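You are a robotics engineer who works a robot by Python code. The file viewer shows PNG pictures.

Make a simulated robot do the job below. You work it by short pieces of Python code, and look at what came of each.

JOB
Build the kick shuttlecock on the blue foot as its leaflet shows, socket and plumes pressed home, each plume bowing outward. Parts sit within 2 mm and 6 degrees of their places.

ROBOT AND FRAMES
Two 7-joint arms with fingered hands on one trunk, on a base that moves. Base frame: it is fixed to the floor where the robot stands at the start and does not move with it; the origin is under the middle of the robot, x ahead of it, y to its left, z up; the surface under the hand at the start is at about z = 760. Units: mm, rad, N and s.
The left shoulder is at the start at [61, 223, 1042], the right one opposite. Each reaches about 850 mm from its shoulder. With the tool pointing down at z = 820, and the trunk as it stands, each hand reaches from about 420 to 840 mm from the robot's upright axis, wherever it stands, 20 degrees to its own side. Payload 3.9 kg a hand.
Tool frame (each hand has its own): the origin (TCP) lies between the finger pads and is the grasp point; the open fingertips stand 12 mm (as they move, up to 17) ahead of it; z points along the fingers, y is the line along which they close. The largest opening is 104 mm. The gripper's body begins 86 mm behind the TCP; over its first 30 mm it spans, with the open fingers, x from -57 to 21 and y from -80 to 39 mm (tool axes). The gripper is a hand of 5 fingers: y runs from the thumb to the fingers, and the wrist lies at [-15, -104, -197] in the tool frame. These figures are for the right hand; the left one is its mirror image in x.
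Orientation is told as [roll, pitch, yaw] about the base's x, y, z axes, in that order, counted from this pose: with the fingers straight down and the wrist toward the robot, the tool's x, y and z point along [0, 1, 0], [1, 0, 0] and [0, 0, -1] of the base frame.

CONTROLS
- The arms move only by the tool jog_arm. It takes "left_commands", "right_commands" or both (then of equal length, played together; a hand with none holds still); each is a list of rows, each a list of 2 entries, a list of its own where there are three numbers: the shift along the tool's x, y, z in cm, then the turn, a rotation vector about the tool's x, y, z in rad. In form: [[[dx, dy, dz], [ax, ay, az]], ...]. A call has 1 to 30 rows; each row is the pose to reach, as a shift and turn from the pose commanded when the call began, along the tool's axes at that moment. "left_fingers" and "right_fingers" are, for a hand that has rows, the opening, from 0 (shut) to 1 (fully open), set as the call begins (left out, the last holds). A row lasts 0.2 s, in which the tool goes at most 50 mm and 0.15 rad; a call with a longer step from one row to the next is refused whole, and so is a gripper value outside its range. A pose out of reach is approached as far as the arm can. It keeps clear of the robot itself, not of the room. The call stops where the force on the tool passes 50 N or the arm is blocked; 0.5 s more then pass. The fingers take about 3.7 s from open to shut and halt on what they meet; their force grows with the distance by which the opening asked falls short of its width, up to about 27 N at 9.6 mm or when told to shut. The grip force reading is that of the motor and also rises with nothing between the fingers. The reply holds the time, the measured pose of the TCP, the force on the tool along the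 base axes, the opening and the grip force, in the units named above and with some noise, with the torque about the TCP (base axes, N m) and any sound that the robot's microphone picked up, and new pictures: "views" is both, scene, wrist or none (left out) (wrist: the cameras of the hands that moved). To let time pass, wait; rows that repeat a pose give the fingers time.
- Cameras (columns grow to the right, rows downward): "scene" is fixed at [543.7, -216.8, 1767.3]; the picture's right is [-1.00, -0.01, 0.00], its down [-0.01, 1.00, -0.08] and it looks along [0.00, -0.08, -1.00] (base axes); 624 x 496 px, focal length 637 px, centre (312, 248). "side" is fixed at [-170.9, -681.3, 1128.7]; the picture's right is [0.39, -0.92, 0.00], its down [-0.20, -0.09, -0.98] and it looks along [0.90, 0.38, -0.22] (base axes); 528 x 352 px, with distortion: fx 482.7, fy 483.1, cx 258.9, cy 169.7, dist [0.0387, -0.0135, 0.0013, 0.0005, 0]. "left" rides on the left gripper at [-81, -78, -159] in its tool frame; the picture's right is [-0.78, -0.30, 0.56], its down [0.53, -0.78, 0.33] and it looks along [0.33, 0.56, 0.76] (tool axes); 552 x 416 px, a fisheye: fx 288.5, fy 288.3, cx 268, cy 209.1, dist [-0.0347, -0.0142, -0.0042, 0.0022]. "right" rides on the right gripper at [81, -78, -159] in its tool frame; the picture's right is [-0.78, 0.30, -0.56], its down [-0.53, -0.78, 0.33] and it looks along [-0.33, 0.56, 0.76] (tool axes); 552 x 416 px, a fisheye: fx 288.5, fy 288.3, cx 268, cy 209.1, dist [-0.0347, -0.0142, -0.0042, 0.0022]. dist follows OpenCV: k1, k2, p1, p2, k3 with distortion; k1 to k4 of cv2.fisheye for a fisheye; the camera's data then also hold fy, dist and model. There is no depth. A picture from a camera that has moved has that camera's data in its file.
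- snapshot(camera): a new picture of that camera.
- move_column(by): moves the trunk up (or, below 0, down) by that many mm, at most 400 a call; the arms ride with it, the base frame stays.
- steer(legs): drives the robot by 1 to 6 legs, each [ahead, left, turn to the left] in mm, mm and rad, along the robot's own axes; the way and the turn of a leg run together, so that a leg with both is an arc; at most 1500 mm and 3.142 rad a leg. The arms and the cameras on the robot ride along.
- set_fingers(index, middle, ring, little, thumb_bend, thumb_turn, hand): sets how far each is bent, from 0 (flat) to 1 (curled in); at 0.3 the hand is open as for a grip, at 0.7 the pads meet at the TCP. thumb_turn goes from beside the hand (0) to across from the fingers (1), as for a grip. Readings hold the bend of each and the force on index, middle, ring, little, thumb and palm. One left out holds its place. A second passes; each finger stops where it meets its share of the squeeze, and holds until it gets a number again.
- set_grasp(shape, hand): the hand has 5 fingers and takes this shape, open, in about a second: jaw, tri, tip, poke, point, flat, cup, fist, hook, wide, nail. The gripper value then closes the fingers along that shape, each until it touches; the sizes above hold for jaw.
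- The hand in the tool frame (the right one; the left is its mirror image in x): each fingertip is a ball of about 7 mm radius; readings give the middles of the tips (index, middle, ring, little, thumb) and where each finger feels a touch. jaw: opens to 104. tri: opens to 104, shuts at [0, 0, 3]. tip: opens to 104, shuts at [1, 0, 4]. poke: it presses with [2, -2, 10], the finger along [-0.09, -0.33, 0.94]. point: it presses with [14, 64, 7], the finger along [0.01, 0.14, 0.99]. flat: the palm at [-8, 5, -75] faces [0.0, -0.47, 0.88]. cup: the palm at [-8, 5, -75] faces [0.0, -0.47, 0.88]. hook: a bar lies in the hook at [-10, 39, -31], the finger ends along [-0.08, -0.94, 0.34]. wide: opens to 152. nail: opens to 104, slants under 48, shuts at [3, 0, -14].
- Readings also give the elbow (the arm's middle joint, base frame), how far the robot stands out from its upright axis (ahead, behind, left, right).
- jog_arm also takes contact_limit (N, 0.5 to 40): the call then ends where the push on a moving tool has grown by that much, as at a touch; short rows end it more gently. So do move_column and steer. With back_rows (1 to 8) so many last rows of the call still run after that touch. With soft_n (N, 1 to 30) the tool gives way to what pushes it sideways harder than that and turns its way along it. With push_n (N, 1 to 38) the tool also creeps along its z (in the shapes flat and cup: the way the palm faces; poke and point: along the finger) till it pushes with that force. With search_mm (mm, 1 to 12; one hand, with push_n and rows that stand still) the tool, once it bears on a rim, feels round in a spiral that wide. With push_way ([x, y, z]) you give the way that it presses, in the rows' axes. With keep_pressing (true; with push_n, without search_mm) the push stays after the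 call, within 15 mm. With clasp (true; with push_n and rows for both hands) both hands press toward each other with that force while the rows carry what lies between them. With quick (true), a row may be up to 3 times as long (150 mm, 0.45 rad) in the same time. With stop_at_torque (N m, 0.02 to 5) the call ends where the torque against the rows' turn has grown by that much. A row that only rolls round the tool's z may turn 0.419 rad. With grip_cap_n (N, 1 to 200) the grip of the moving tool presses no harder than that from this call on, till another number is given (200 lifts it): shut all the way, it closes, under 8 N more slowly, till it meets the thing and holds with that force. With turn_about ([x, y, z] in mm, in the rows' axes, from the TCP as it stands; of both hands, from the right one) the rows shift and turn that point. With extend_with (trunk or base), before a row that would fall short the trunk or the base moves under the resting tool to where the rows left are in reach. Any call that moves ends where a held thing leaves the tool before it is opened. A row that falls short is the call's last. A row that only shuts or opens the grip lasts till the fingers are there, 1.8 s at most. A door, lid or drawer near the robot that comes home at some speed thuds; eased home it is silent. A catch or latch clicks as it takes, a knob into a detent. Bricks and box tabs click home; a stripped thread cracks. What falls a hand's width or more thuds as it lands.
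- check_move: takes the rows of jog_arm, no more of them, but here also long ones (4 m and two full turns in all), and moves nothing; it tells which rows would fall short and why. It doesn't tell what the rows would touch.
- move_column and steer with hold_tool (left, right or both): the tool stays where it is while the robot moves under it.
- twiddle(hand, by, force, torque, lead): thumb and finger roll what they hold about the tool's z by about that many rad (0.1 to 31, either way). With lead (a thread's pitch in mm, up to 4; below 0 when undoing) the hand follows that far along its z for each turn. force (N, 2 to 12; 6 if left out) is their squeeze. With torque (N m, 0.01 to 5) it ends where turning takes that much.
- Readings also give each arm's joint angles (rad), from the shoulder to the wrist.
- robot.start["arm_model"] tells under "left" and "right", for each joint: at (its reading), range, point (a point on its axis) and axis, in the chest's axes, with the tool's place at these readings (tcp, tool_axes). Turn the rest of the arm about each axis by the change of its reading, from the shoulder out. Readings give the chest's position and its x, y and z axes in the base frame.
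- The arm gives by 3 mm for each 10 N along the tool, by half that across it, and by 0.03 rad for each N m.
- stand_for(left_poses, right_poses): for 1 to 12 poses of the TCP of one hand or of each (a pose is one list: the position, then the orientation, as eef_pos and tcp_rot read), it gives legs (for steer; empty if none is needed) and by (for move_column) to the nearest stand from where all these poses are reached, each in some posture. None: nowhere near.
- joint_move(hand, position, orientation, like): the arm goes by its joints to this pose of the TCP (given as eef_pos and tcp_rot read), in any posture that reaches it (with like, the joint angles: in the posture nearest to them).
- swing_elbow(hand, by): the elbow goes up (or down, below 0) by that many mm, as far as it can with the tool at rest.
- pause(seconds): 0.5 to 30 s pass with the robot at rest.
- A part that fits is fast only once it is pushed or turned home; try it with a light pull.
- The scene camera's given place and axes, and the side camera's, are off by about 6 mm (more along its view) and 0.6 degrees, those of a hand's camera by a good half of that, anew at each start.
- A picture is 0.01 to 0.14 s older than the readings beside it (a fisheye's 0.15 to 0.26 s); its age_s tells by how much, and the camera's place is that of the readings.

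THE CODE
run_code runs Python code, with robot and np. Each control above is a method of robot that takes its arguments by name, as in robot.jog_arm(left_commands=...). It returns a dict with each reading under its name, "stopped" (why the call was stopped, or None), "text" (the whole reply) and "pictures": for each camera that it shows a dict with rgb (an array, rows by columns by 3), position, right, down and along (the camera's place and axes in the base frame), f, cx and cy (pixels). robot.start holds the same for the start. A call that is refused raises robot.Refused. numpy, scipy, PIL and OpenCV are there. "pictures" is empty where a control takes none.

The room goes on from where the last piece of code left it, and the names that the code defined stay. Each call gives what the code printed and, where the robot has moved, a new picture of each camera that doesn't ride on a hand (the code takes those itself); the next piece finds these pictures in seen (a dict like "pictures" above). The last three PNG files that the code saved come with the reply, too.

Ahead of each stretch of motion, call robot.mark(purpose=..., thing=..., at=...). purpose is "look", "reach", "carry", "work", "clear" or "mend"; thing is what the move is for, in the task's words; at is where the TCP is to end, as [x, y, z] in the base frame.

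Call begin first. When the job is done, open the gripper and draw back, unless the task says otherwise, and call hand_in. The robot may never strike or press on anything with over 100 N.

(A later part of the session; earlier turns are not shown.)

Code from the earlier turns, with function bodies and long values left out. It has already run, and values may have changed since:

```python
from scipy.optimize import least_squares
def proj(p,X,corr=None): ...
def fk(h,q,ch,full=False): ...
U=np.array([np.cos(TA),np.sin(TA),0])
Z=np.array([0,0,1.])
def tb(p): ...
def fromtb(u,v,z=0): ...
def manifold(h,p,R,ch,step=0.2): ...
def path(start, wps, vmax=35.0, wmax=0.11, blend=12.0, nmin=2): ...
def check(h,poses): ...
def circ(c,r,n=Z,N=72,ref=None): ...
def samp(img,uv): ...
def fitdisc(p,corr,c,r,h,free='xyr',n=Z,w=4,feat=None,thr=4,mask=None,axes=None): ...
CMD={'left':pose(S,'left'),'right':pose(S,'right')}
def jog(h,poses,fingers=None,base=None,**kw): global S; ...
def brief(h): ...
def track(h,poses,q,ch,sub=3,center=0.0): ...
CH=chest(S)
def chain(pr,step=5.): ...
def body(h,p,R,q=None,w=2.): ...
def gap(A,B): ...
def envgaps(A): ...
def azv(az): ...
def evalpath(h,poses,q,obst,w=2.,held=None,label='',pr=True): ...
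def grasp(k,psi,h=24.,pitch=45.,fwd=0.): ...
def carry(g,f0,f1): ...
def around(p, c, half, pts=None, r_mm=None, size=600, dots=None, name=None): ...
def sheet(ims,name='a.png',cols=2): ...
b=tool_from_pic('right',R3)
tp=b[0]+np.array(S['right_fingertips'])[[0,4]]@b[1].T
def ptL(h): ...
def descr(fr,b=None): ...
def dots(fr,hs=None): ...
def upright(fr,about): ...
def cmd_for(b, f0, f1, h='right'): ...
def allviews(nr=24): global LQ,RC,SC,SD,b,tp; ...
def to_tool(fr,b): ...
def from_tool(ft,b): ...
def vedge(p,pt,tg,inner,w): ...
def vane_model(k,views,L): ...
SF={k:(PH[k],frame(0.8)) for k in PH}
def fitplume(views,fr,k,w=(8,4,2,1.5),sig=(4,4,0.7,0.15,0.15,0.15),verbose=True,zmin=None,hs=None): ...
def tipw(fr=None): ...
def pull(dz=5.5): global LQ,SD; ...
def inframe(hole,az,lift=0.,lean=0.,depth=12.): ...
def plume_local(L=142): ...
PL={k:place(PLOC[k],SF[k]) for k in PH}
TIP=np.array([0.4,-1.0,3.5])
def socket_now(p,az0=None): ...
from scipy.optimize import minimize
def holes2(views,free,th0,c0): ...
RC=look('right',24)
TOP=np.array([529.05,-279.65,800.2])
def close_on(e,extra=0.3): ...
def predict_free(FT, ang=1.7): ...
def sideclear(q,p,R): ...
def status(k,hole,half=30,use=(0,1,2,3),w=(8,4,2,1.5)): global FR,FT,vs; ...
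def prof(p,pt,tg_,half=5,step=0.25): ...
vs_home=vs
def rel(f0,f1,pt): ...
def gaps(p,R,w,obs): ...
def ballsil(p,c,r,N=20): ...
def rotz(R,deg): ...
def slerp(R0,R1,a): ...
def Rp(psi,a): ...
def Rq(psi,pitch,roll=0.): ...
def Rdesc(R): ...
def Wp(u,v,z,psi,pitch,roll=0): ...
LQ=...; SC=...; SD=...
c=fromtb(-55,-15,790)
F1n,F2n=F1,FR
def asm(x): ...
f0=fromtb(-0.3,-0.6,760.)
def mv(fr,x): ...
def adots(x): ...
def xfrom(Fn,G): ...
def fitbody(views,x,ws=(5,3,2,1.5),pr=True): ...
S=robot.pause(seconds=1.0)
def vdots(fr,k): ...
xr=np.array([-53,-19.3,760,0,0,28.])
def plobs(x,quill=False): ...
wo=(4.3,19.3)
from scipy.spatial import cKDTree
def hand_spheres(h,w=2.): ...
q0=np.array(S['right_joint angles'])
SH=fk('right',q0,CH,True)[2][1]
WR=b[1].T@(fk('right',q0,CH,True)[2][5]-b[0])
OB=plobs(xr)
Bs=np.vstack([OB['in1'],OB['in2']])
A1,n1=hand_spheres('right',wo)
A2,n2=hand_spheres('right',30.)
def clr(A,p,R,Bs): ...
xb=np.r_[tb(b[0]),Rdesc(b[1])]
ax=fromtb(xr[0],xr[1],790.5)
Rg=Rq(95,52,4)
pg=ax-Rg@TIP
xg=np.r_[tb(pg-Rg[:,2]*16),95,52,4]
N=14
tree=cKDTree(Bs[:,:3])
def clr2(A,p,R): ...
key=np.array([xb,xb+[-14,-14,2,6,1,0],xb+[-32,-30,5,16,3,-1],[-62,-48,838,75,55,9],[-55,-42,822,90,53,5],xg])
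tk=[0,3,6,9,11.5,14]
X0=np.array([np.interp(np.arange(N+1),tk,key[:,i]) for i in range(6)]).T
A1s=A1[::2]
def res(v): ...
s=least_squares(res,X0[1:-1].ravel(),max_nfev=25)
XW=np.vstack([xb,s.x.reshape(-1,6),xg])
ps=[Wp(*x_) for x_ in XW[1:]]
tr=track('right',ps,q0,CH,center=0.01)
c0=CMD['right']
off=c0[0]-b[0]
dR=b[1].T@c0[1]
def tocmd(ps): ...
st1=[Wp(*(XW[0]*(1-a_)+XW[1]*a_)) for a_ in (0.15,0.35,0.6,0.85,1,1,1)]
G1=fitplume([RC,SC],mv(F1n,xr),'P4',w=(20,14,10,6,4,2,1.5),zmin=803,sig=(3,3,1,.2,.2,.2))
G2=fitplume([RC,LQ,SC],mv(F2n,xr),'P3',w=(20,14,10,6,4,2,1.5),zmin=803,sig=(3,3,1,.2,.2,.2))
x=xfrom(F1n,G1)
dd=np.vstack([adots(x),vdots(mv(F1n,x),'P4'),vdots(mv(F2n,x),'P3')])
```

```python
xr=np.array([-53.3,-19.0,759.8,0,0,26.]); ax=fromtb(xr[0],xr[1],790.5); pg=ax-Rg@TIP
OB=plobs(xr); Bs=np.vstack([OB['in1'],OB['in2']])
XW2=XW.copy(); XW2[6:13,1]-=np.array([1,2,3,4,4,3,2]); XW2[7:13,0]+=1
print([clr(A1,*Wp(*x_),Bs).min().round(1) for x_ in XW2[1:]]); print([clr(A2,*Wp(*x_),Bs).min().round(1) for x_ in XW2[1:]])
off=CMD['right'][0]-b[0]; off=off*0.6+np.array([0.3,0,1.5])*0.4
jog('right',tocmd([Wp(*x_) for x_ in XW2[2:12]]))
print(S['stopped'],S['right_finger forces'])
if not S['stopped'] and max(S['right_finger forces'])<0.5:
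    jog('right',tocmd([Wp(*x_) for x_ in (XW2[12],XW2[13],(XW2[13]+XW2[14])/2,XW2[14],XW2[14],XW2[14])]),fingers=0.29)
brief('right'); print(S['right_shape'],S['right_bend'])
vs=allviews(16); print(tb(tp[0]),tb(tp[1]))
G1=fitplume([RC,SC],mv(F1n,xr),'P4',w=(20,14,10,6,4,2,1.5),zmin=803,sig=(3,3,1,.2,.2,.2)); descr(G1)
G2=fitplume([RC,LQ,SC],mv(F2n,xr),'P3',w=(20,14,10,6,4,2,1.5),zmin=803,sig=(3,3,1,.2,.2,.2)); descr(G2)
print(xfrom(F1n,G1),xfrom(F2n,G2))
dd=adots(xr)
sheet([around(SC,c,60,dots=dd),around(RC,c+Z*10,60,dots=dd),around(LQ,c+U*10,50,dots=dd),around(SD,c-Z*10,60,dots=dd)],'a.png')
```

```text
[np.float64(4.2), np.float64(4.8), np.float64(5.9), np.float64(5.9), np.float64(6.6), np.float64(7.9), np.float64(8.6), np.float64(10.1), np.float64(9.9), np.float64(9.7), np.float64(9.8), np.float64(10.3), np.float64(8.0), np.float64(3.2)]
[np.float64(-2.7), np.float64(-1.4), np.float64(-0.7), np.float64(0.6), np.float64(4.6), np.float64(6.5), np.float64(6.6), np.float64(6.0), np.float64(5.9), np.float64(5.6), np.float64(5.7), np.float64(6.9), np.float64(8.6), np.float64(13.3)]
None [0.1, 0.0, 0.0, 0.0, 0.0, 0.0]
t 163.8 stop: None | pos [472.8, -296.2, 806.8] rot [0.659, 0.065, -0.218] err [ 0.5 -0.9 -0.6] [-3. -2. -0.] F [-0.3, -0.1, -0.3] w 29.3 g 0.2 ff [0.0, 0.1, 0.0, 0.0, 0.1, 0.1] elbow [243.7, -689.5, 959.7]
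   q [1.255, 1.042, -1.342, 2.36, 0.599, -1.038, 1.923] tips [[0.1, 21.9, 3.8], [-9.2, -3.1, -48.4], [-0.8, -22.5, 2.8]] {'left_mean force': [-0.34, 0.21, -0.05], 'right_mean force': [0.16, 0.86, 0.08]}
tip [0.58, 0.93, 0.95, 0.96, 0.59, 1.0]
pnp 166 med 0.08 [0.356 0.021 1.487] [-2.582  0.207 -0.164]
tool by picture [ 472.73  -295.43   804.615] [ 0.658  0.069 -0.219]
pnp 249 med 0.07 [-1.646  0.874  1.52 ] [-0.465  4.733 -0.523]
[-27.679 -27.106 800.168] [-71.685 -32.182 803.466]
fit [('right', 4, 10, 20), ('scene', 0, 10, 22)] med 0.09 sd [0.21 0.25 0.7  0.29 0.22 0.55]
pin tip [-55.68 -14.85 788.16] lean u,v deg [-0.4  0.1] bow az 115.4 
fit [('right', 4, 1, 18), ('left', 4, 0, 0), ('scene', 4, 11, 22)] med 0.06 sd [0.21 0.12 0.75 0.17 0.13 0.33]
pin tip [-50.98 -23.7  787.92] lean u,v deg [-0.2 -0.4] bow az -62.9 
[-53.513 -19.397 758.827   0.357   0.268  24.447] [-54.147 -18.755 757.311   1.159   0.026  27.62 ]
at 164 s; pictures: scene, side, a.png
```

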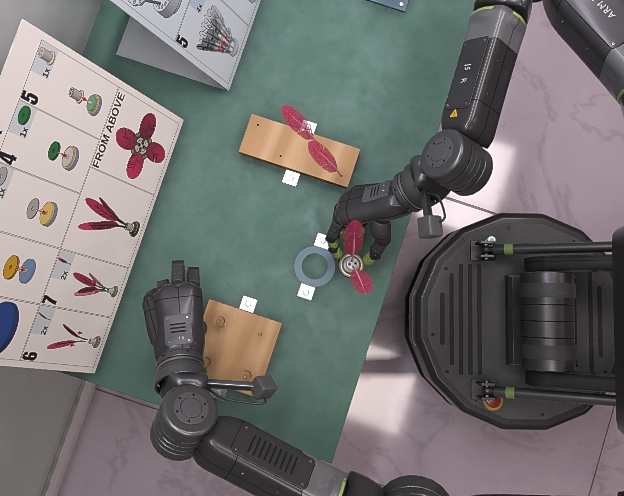

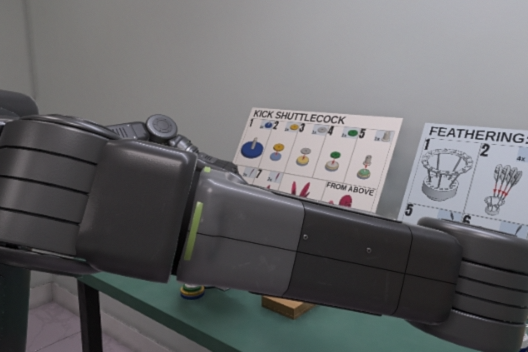

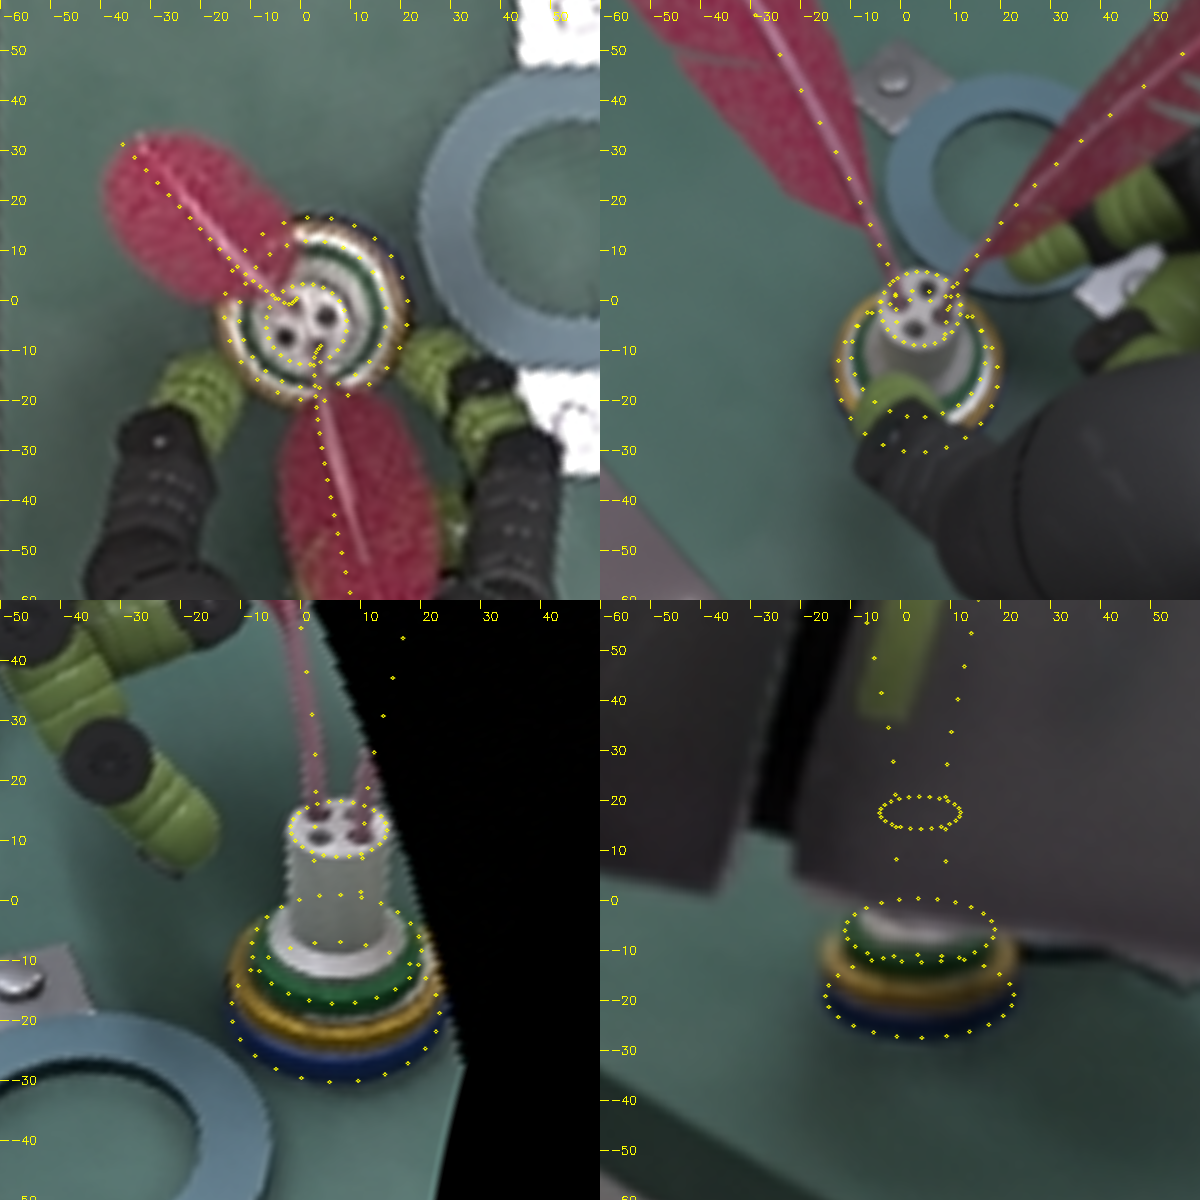

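```python
cS,th=holes2([(RC,[0,1]),(SC,[0,1]),(LQ,[0])],[0,180],26.,fromtb(-53.3,-19,800.2)); print(tb(cS),th)
ax=cS-Z*9.5; tgt_p=ax+azv(95)*1.0-b[1]@np.array([0,-0.6,3.4])
robot.mark(purpose='mend',thing='shuttlecock (grip its socket)',at=[float(x) for x in tgt_p.round()])
c0=CMD['right']; d=tgt_p-b[0]; print(d)
jog('right',[(c0[0]+d*k,c0[1]) for k in (0.4,0.8,1)])
c0=CMD['right']
jog('right',[c0]*8,fingers=0.0,grip_cap_n=6); brief('right')
vs=allviews(16); print(tb(tp[0]),tb(tp[1]))
def asmfit(x0,views=None):
    G1=fitplume([RC,SC],mv(F1n,x0),'P4',w=(20,14,10,6,4,2,1.5),zmin=x0[2]+43,sig=(3,3,1,.2,.2,.2)); G2=fitplume([RC,SC],mv(F2n,x0),'P3',w=(20,14,10,6,4,2,1.5),zmin=x0[2]+43,sig=(3,3,1,.2,.2,.2))
    a_,b_=xfrom(F1n,G1),xfrom(F2n,G2); print(a_.round(2),b_.round(2)); return (a_+b_)/2
# re-reference the two plumes to the body as it stood flat
xr=np.r_[tb(cS)[:2],760,0,0,th]; o,M=asm(xr)
F1n=(f0+M.T@(G1[0]-o),M.T@G1[1]); F2n=(f0+M.T@(G2[0]-o),M.T@G2[1])
xh=asmfit(xr); dd=adots(xh)
sheet([around(SC,c,60,dots=dd),around(RC,c+Z*10,60,dots=dd),around(LQ,c+U*10,50,dots=dd),around(SD,c-Z*10,60,dots=dd)],'a.png')
```

```text
[-53.439 -19.346 800.2  ] 27.49996228719585
[ -0.08   11.534 -11.272]
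t 167.4 stop: None | pos [471.6, -283.7, 796.6] rot [0.661, 0.067, -0.219] err [-0.7  0.1  0.5] [-1. -0. -1.] F [-0.7, -0.2, 0.3] w 12.2 g 6.0 ff [5.9, 0.0, 0.1, 0.1, 6.0, 0.1] elbow [254.9, -679.7, 949.5]
   q [1.227, 0.997, -1.351, 2.347, 0.546, -1.059, 1.948] tips [[0.4, 12.8, 3.8], [-8.1, -3.9, -58.9], [0.4, -13.4, 3.1]] {'left_mean force': [0.07, 0.07, 0.06], 'right_mean force': [-0.13, 0.2, -0.08], 'right_touch': [[0.2, 8.3, 3.5], None, None, None, [-0.2, -8.6, 2.2]]}
pnp 156 med 0.1 [-0.646  0.398  0.408] [-2.114 -1.522 -1.084]
tool by picture [ 472.07  -283.321  794.197] [ 0.66   0.07  -0.218]
pnp 248 med 0.07 [-1.654  0.958  1.481] [-0.364  4.71  -0.466]
[-40.992 -16.261 790.554] [-66.956 -18.935 792.933]
fit [('right', 4, 8, 18), ('scene', 0, 9, 22)] med 0.06 sd [0.17 0.27 0.65 0.26 0.18 0.39]
fit [('right', 4, 7, 19), ('scene', 4, 11, 22)] med 0.1 sd [0.17 0.14 0.6  0.19 0.13 0.41]
[-54.41 -19.71 760.31   0.74  -1.    30.77] [-54.42 -19.51 760.09   0.52  -1.11  31.13]
at 167 s; pictures: scene, side, a.png
```

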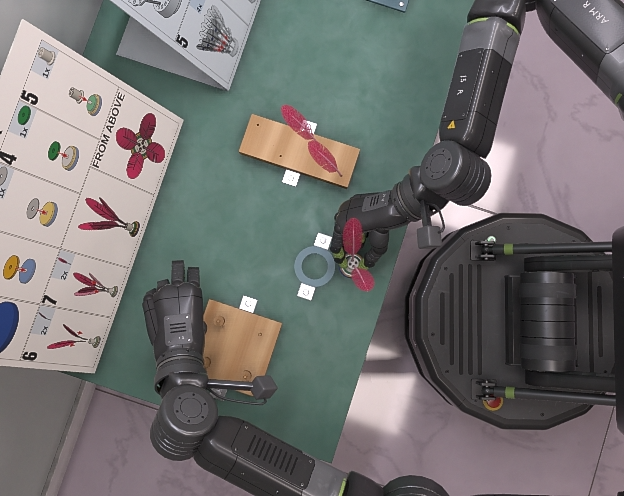

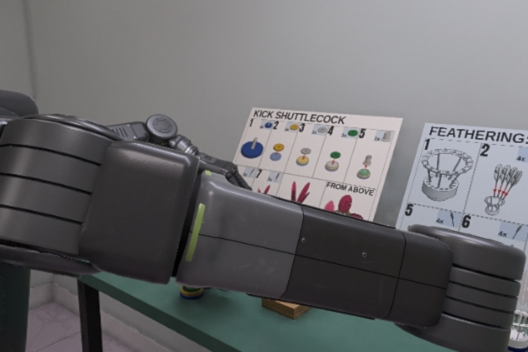

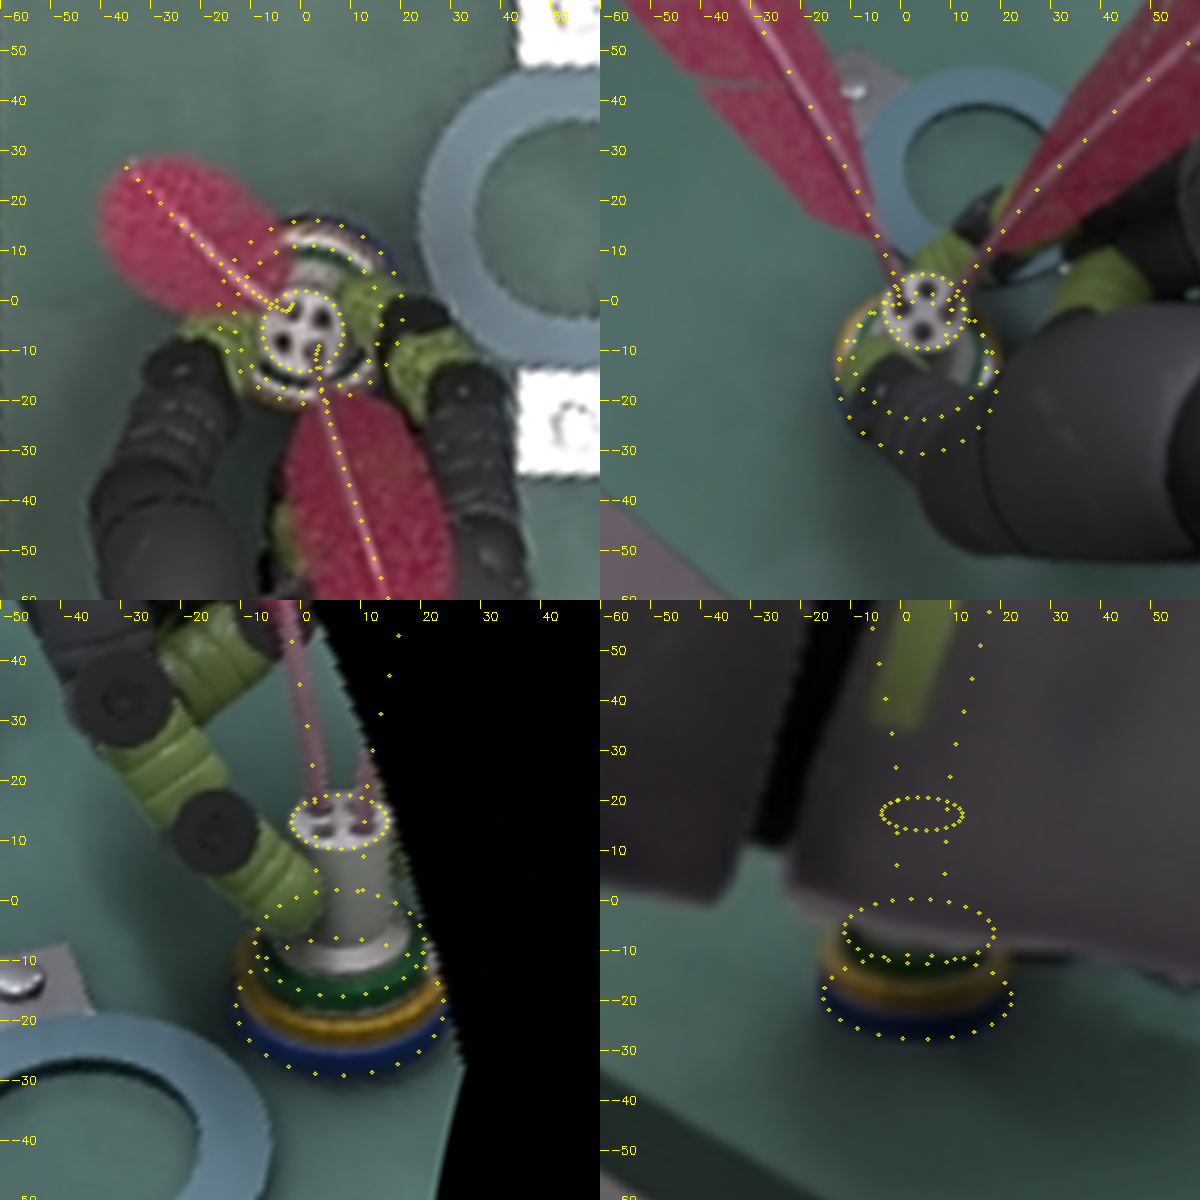

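```python
g4=grasp('P1',179,25,45,fwd=0.5); g3=grasp('P2',179,25,45,fwd=0.5); N0=fromtb(0,0,800.2)
for th_ in (-8,0,8,16):
    for lab,g,k,a_ in (('3',g3,'P2',0),('4',g4,'P1',180)):
        t=carry(g,SF[k],inframe(N0+azv(th_+a_)*4.6,th_+a_)); mf=[s for s in manifold('right',*t,CH,0.12) if 950<s[2][2]<1150]
        for sg in (1,-1):
            m_=[s for s in mf if s[1][5]*sg>0]
            if m_: bb=max(m_,key=lambda s:s[0]); print(th_,lab,bb[0].round(2),bb[1].round(2),tb(bb[2]).round())
def asmfr(x): return asm(x)
q0=np.array(S['right_joint angles'])
wps=[carry(b,asm(xh),asm(np.array(x_))) for x_ in ([-54,-19.5,770,0.3,-0.5,30],[-25,-9,772,0,0,13],[0,0,767,0,0,-2])]
ps=path(b,wps,12,0.08,4); evalpath('right',ps,q0,{'P1':PL['P1'],'P2':PL['P2']},w=12); check('right',ps)
```

```text
-8 3 0.53 [ 1.87  0.59 -2.04  1.24 -0.34  1.09  2.45] [ -67. -337. 1066.]
-8 3 0.67 [ 1.43  0.61 -1.23  1.24  2.15 -1.33 -0.36] [ -80. -347.  960.]
-8 4 -0.16 [ 1.8   0.04 -1.85  1.59 -1.79  2.17  0.64] [ -74. -159. 1052.]
-8 4 -0.16 [ 1.8   0.04 -1.85  1.59  1.36 -2.17 -2.5 ] [ -74. -159. 1052.]
0 3 0.59 [ 1.79  0.52 -1.91  1.1  -0.44  1.27  2.42] [ -62. -315. 1046.]
0 3 0.57 [ 1.5   0.54 -1.33  1.1   2.24 -1.43 -0.51] [ -70. -321.  974.]
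0 4 -0.07 [ 1.87  0.07 -1.92  1.7  -1.8   2.08  0.59] [ -73. -167. 1073.]
0 4 -0.07 [ 1.87  0.07 -1.92  1.7   1.34 -2.08 -2.55] [ -73. -167. 1073.]
8 3 0.59 [ 1.79  0.43 -1.94  0.97 -0.41  1.41  2.31] [ -58. -284. 1045.]
8 3 0.47 [ 1.6   0.45 -1.53  0.97  2.39 -1.51 -0.68] [ -62. -292.  998.]
8 4 0.03 [ 1.94  0.09 -2.    1.81 -1.83  1.97  0.54] [ -74. -175. 1096.]
8 4 0.03 [ 1.94  0.09 -2.    1.81  1.31 -1.97 -2.6 ] [ -74. -175. 1096.]
16 3 0.46 [ 1.81  0.31 -2.06  0.82 -0.31  1.55  2.16] [ -58. -247. 1051.]
16 3 0.38 [ 1.65  0.35 -1.64  0.82  2.47 -1.63 -0.83] [ -59. -258. 1010.]
16 4 0.14 [ 2.02  0.1  -2.07  1.91 -1.87  1.86  0.5 ] [ -77. -182. 1119.]
16 4 0.14 [ 2.02  0.1  -2.07  1.91  1.27 -1.86 -2.65] [ -77. -182. 1119.]
 10 ik True margin 0.16 j 4 elbow [-110. -365.  897.] {'table': (28.5, 'index', 0), 'P1': (41.1, 'little', 0)}
every row is in reach
at 167 s; pictures: scene, side
```

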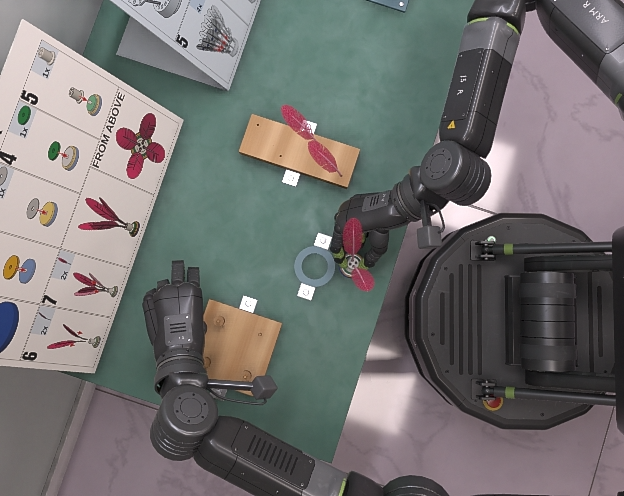

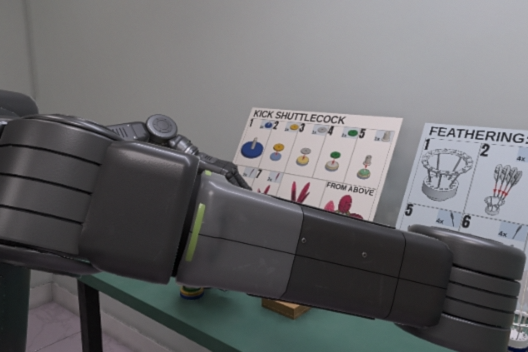

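```python
wps=[carry(b,asm(xh),asm(np.array(x_))) for x_ in ([-54,-19.5,770,0.3,-0.5,30],[-25,-9,772,0,0,23],[0,0,766.5,0,0,16])]
robot.mark(purpose='mend',thing='shuttlecock (back into its nest)',at=[float(x) for x in (wps[-1][0]-Z*6.5).round()])
ps=path(b,wps,12,0.08,4); evalpath('right',ps,q0,{'P1':PL['P1'],'P2':PL['P2']},w=12)
c0=CMD['right']; off=c0[0]-b[0]; dR=b[1].T@c0[1]
ps=[(b[0]+Z*3,b[1])]+ps+[ps[-1]]*3
if check('right',tocmd(ps)):
    jog('right',tocmd(ps)); brief('right')
    vs=allviews(16); xh=asmfit(np.array([0,0,766.5,0,0,16])); dd=adots(xh); c=fromtb(0,0,785)
    sheet([around(SC,c,50,dots=dd),around(RC,c,50,dots=dd),around(LQ,c,45,dots=dd),around(SD,c-Z*10,50,dots=dd)],'a.png')
```

```text
8 ik True margin 0.17 j 4 elbow [-119. -413.  924.] {'table': (28.3, 'index', 0), 'P1': (32.5, 'little', 6)}
every row is in reach
t 169.9 stop: None | pos [528.9, -281.1, 801.9] rot [0.646, 0.062, -0.479] err [-1.  -0.2 -0.6] [5. 2. 1.] F [0.2, 1.1, 0.5] w 9.2 g 5.9 ff [5.4, 0.0, 0.1, 0.1, 5.4, 0.0] elbow [296.0, -640.9, 937.5]
   q [1.269, 0.819, -1.328, 2.22, 0.482, -1.309, 2.126] tips [[0.0, 13.1, 5.4], [-8.1, -3.9, -58.9], [0.5, -12.8, 1.9]] {'left_mean force': [-0.16, -0.03, -0.08], 'right_mean force': [0.03, -0.2, -0.42], 'right_touch': [[0.4, 8.5, 4.5], None, None, None, [0.0, -7.6, 2.5]]}
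pnp 164 med 0.08 [-0.769  0.347  0.158] [-3.252 -0.593 -0.105]
tool by picture [ 529.976 -280.346  800.902] [ 0.644  0.065 -0.479]
pnp 184 med 0.07 [-1.852  0.884  1.591] [-0.864  5.589 -1.248]
fit [('right', 5, 6, 21), ('scene', 0, 7, 22)] med 0.14 sd [0.18 0.46 0.98 0.41 0.22 0.36]
fit [('right', 4, 1, 16), ('scene', 3, 11, 22)] med 0.08 sd [0.22 0.18 0.88 0.2  0.18 0.35]
[ -3.8    0.76 770.86   4.32  -1.44  16.2 ] [ -2.11   0.43 767.18   3.49   0.12  11.26]
at 170 s; pictures: scene, side, a.png
```

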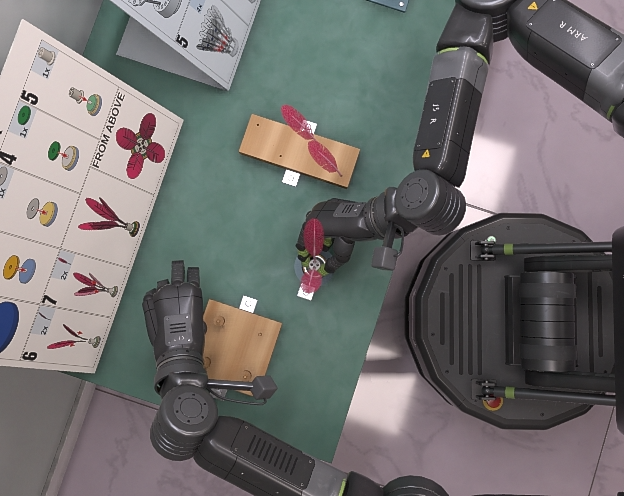

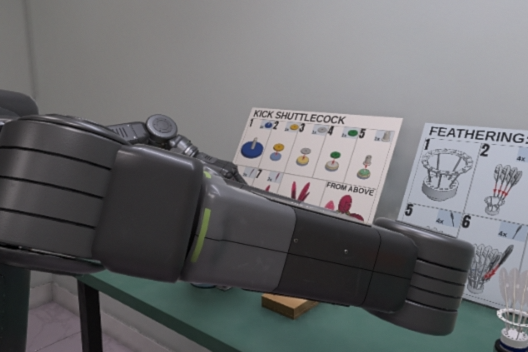

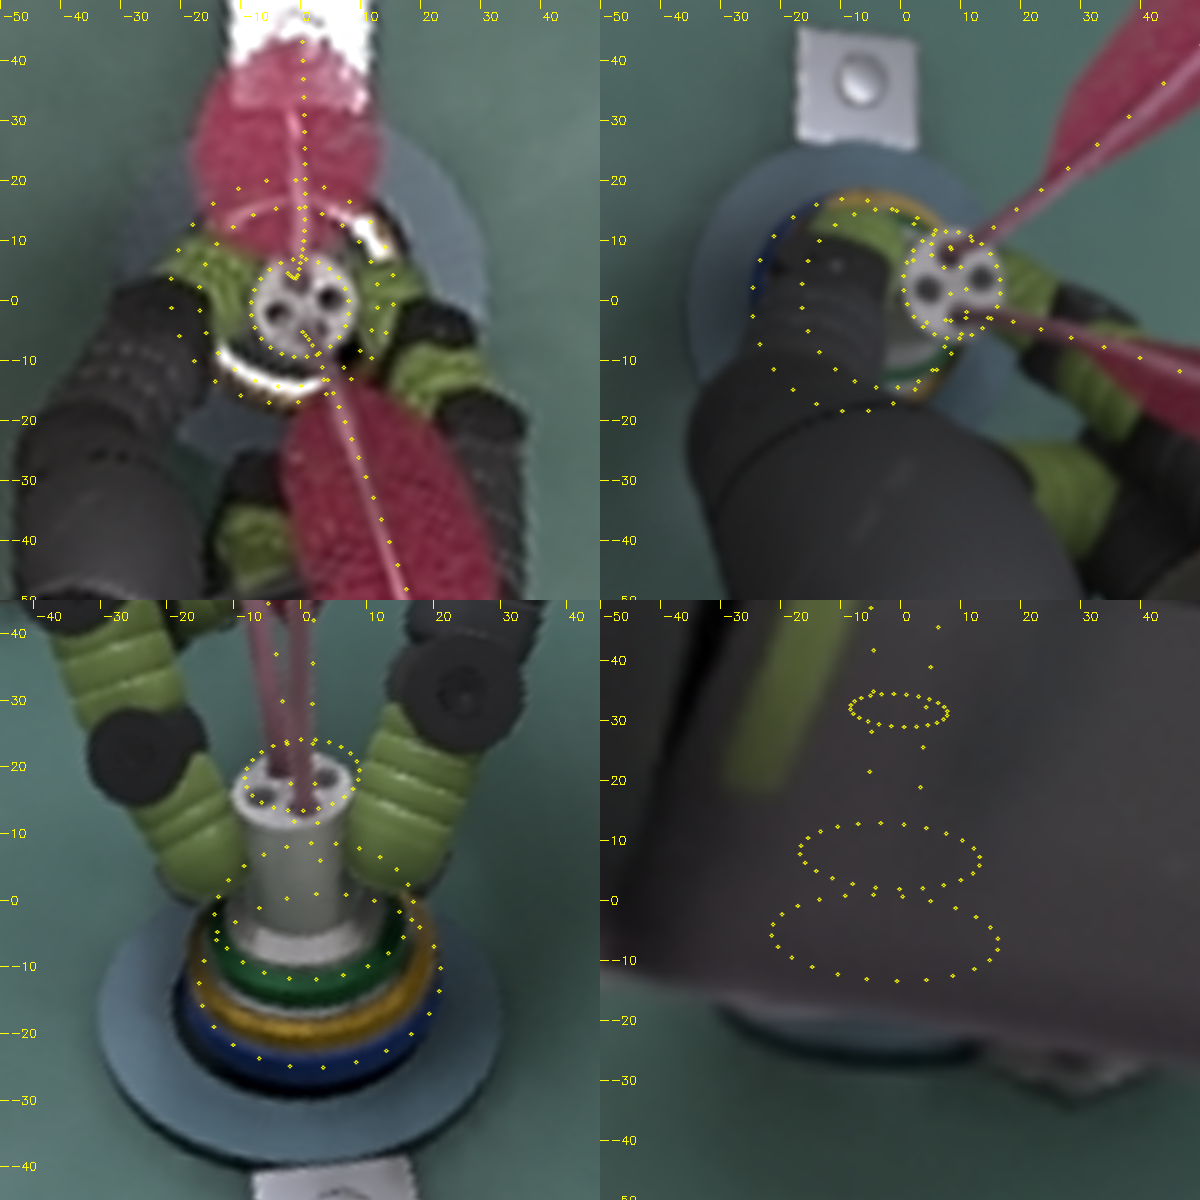

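```python
S=robot.pause(seconds=0.5); brief('right'); vs=allviews(16); xh=asmfit(np.array([-1,0,766.5,3,0,13]))
def holes3(views,free,th0,c0):
    off=np.vstack([[0,0,0],circ([0,0,0],0.8,N=6)[0],circ([0,0,0],1.5,N=10)[0]]); ring=circ([0,0,0],2.9,N=16)[0]
    def cost(x):
        H=np.array([c0+x[:3]+4.6*azv(x[3]+a) for a in free]); e=0
        for p,idx in views:
            e+=samp(p['rgb'],proj(p,(H[idx][:,None]+off).reshape(-1,3),p['corr'])).mean()-samp(p['rgb'],proj(p,(H[idx][:,None]+ring).reshape(-1,3),p['corr'])).mean()
        return e
    x0=np.array([0,0,0,th0]); s=minimize(cost,x0,method='Nelder-Mead',options=dict(initial_simplex=np.vstack([x0,x0+np.diag([.5,.5,.5,-3])])))
    return c0+s.x[:3],s.x[3]
cS,th=holes3([(RC,[0,1]),(SC,[0,1]),(LQ,[0,1])],[0,180],14.,fromtb(1,0,806.7)); print(tb(cS),th)
gr=fitdisc(LQ,LQ['corr'],cS-Z*25.6-U*1.5,15,0,'xy',n=Z+U*0.05,w=3,feat=lambda I:I[...,1]-I[...,0]*0.5,mask=lambda q,d,n:n); print(tb(gr['c']),gr)
g0=fitdisc(vs_home[1],vs_home[1]['corr'],TOP-Z*25.6,15,0,'xy',w=3,feat=lambda I:I[...,1]-I[...,0]*0.5,mask=lambda q,d,n:n); print(tb(g0['c']))
dd=adots(xh)
sheet([around(SC,c,50,dots=dd),around(RC,c,50,dots=dd),around(LQ,c,45,dots=dd),around(LQ,c,45)],'a.png')
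```

```text
t 170.7 stop: None | pos [528.9, -281.1, 801.9] rot [0.646, 0.062, -0.479] err [-1.  -0.2 -0.6] [5. 2. 1.] F [0.3, 0.0, 0.3] w 9.2 g 6.0 ff [5.3, 0.0, 0.0, 0.0, 5.4, 0.0] elbow [296.0, -640.9, 937.5]
   q [1.269, 0.819, -1.328, 2.22, 0.482, -1.309, 2.126] tips [[1.7, 13.0, 5.4], [-7.8, -2.4, -58.8], [0.8, -13.8, 3.0]] {'left_mean force': [-0.01, -0.03, -0.02], 'right_mean force': [0.0, -0.09, -0.38], 'right_touch': [[0.3, 7.9, 3.6], None, None, None, [-0.2, -8.0, 2.8]]}
pnp 162 med 0.09 [-0.775  0.388  0.193] [-3.39  -0.708 -0.215]
tool by picture [ 529.935 -280.308  800.84 ] [ 0.644  0.066 -0.479]
pnp 186 med 0.07 [-1.97   0.932  1.515] [-1.183  5.859 -1.403]
fit [('right', 4, 8, 22), ('scene', 0, 9, 22)] med 0.09 sd [0.15 0.3  0.6  0.29 0.18 0.37]
fit [('right', 4, 4, 15), ('scene', 4, 11, 22)] med 0.05 sd [0.17 0.15 0.67 0.18 0.15 0.35]
[ -1.34   0.94 766.38   2.73  -0.53  14.89] [ -1.47   0.99 766.68   2.52  -0.48  14.77]
[  0.589   0.392 806.71 ] 15.114444009785094
[ -0.698   0.515 781.11 ] {'c': array([ 528.388, -279.5  ,  781.11 ]), 'r': 15, 'h': 0, 'n': array([ 0.048, -0.015,  0.999]), 'med': np.float64(0.11), 'N': 25}
[ -0.04   0.75 774.6 ]
at 171 s; pictures: scene, side, a.png
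```

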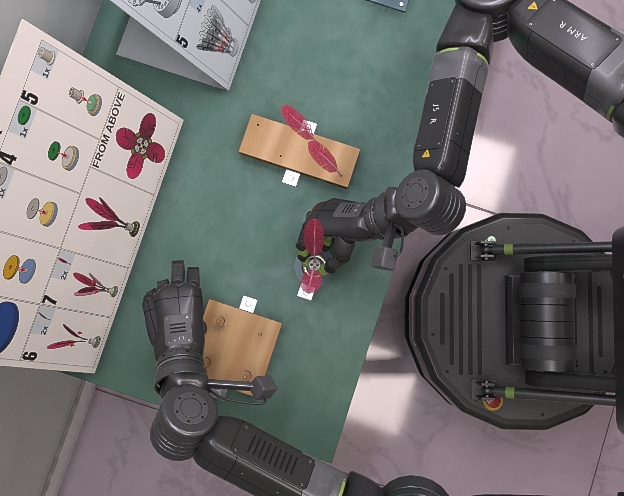

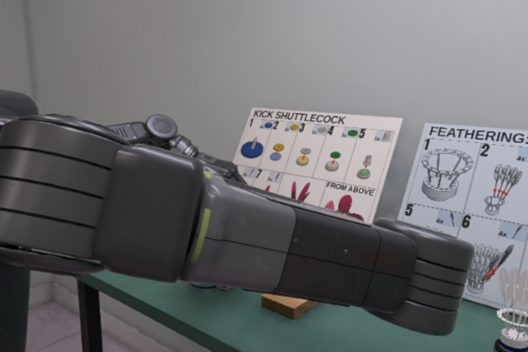

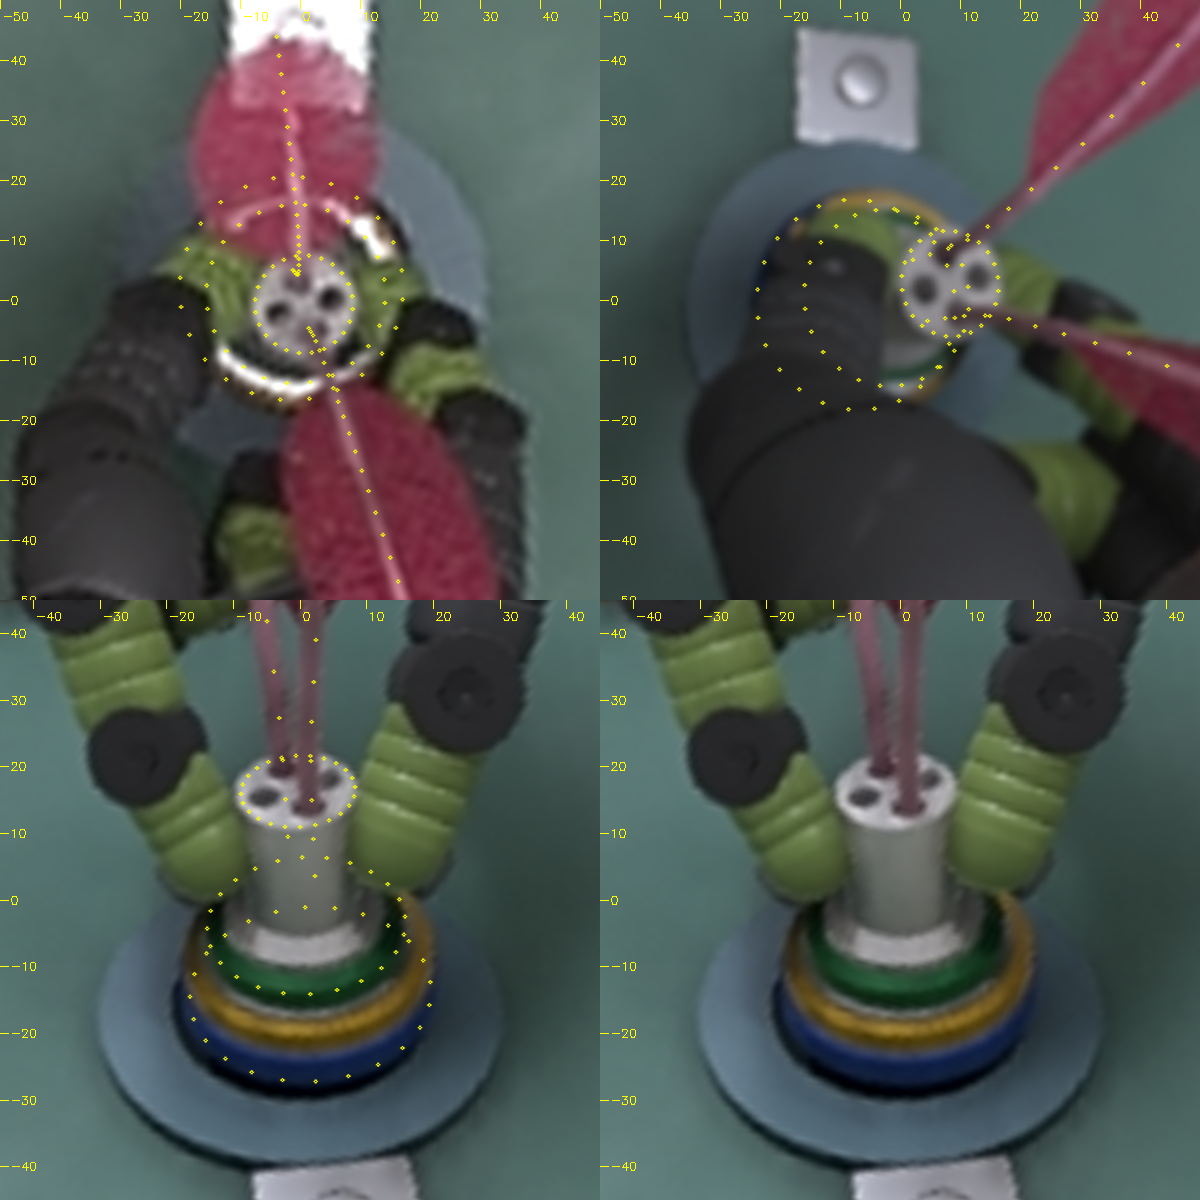

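```python
c0=CMD['right']; off=c0[0]-b[0]; dR=b[1].T@c0[1]
ps=[carry(b,asm(xh),asm(np.array(x_))) for x_ in ((xh+[0,0,765,0,0,16])/2,[0,0,764.5,0,0,16],[0,0,763,0,0,16],[0,0,761.2,0,0,16],[0,0,759.6,0,0,16],[0,0,759.6,0,0,16],[0,0,759.6,0,0,16])]
jog('right',tocmd(ps),contact_limit=3); brief('right')
vs=allviews(16); xh=asmfit(np.array([0,0,760,0,0,16])); dd=adots(xh)
cS,th=holes3([(RC,[0,1]),(SC,[0,1]),(LQ,[0,1])],[0,180],16.,fromtb(0,0,800.2)); print(tb(cS),th)
sheet([around(SC,c,50,dots=dd),around(RC,c,50,dots=dd),around(LQ,c,45,dots=dd),around(LQ,c,45)],'a.png')
```

```text
t 172.2 stop: None | pos [530.0, -282.5, 795.3] rot [0.648, 0.014, -0.457] err [ 0.5 -1.1 -0.3] [ 7. -0.  2.] F [-0.6, 0.2, -0.2] w 9.2 g 5.7 ff [5.4, 0.0, 0.1, 0.1, 5.5, 0.0] elbow [290.7, -643.0, 931.1]
   q [1.244, 0.827, -1.346, 2.225, 0.408, -1.285, 2.115] tips [[1.7, 13.0, 5.4], [-7.8, -2.4, -58.8], [0.8, -13.8, 3.0]] {'left_mean force': [-0.42, -0.03, 0.13], 'right_mean force': [0.09, -0.03, -0.35], 'right_touch': [[0.2, 7.0, 3.9], None, None, None, [-0.5, -8.1, 2.6]]}
pnp 163 med 0.09 [ 0.169 -0.175  0.653] [-3.949 -0.311  0.032]
tool by picture [ 529.995 -281.3    794.659] [ 0.646  0.018 -0.457]
pnp 186 med 0.07 [-1.865  0.9    1.577] [-0.984  5.616 -1.406]
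fit [('right', 4, 8, 22), ('scene', 2, 11, 22)] med 0.09 sd [0.15 0.18 0.54 0.21 0.14 0.37]
fit [('right', 4, 3, 15), ('scene', 4, 11, 22)] med 0.07 sd [0.17 0.13 0.65 0.17 0.14 0.34]
[  0.92  -0.07 759.92  -0.07  -0.27  16.33] [  0.5   -0.27 760.13  -0.16  -0.03  15.88]
[  0.613  -0.338 800.604] 15.058514795367074
at 172 s; pictures: scene, side, a.png
```

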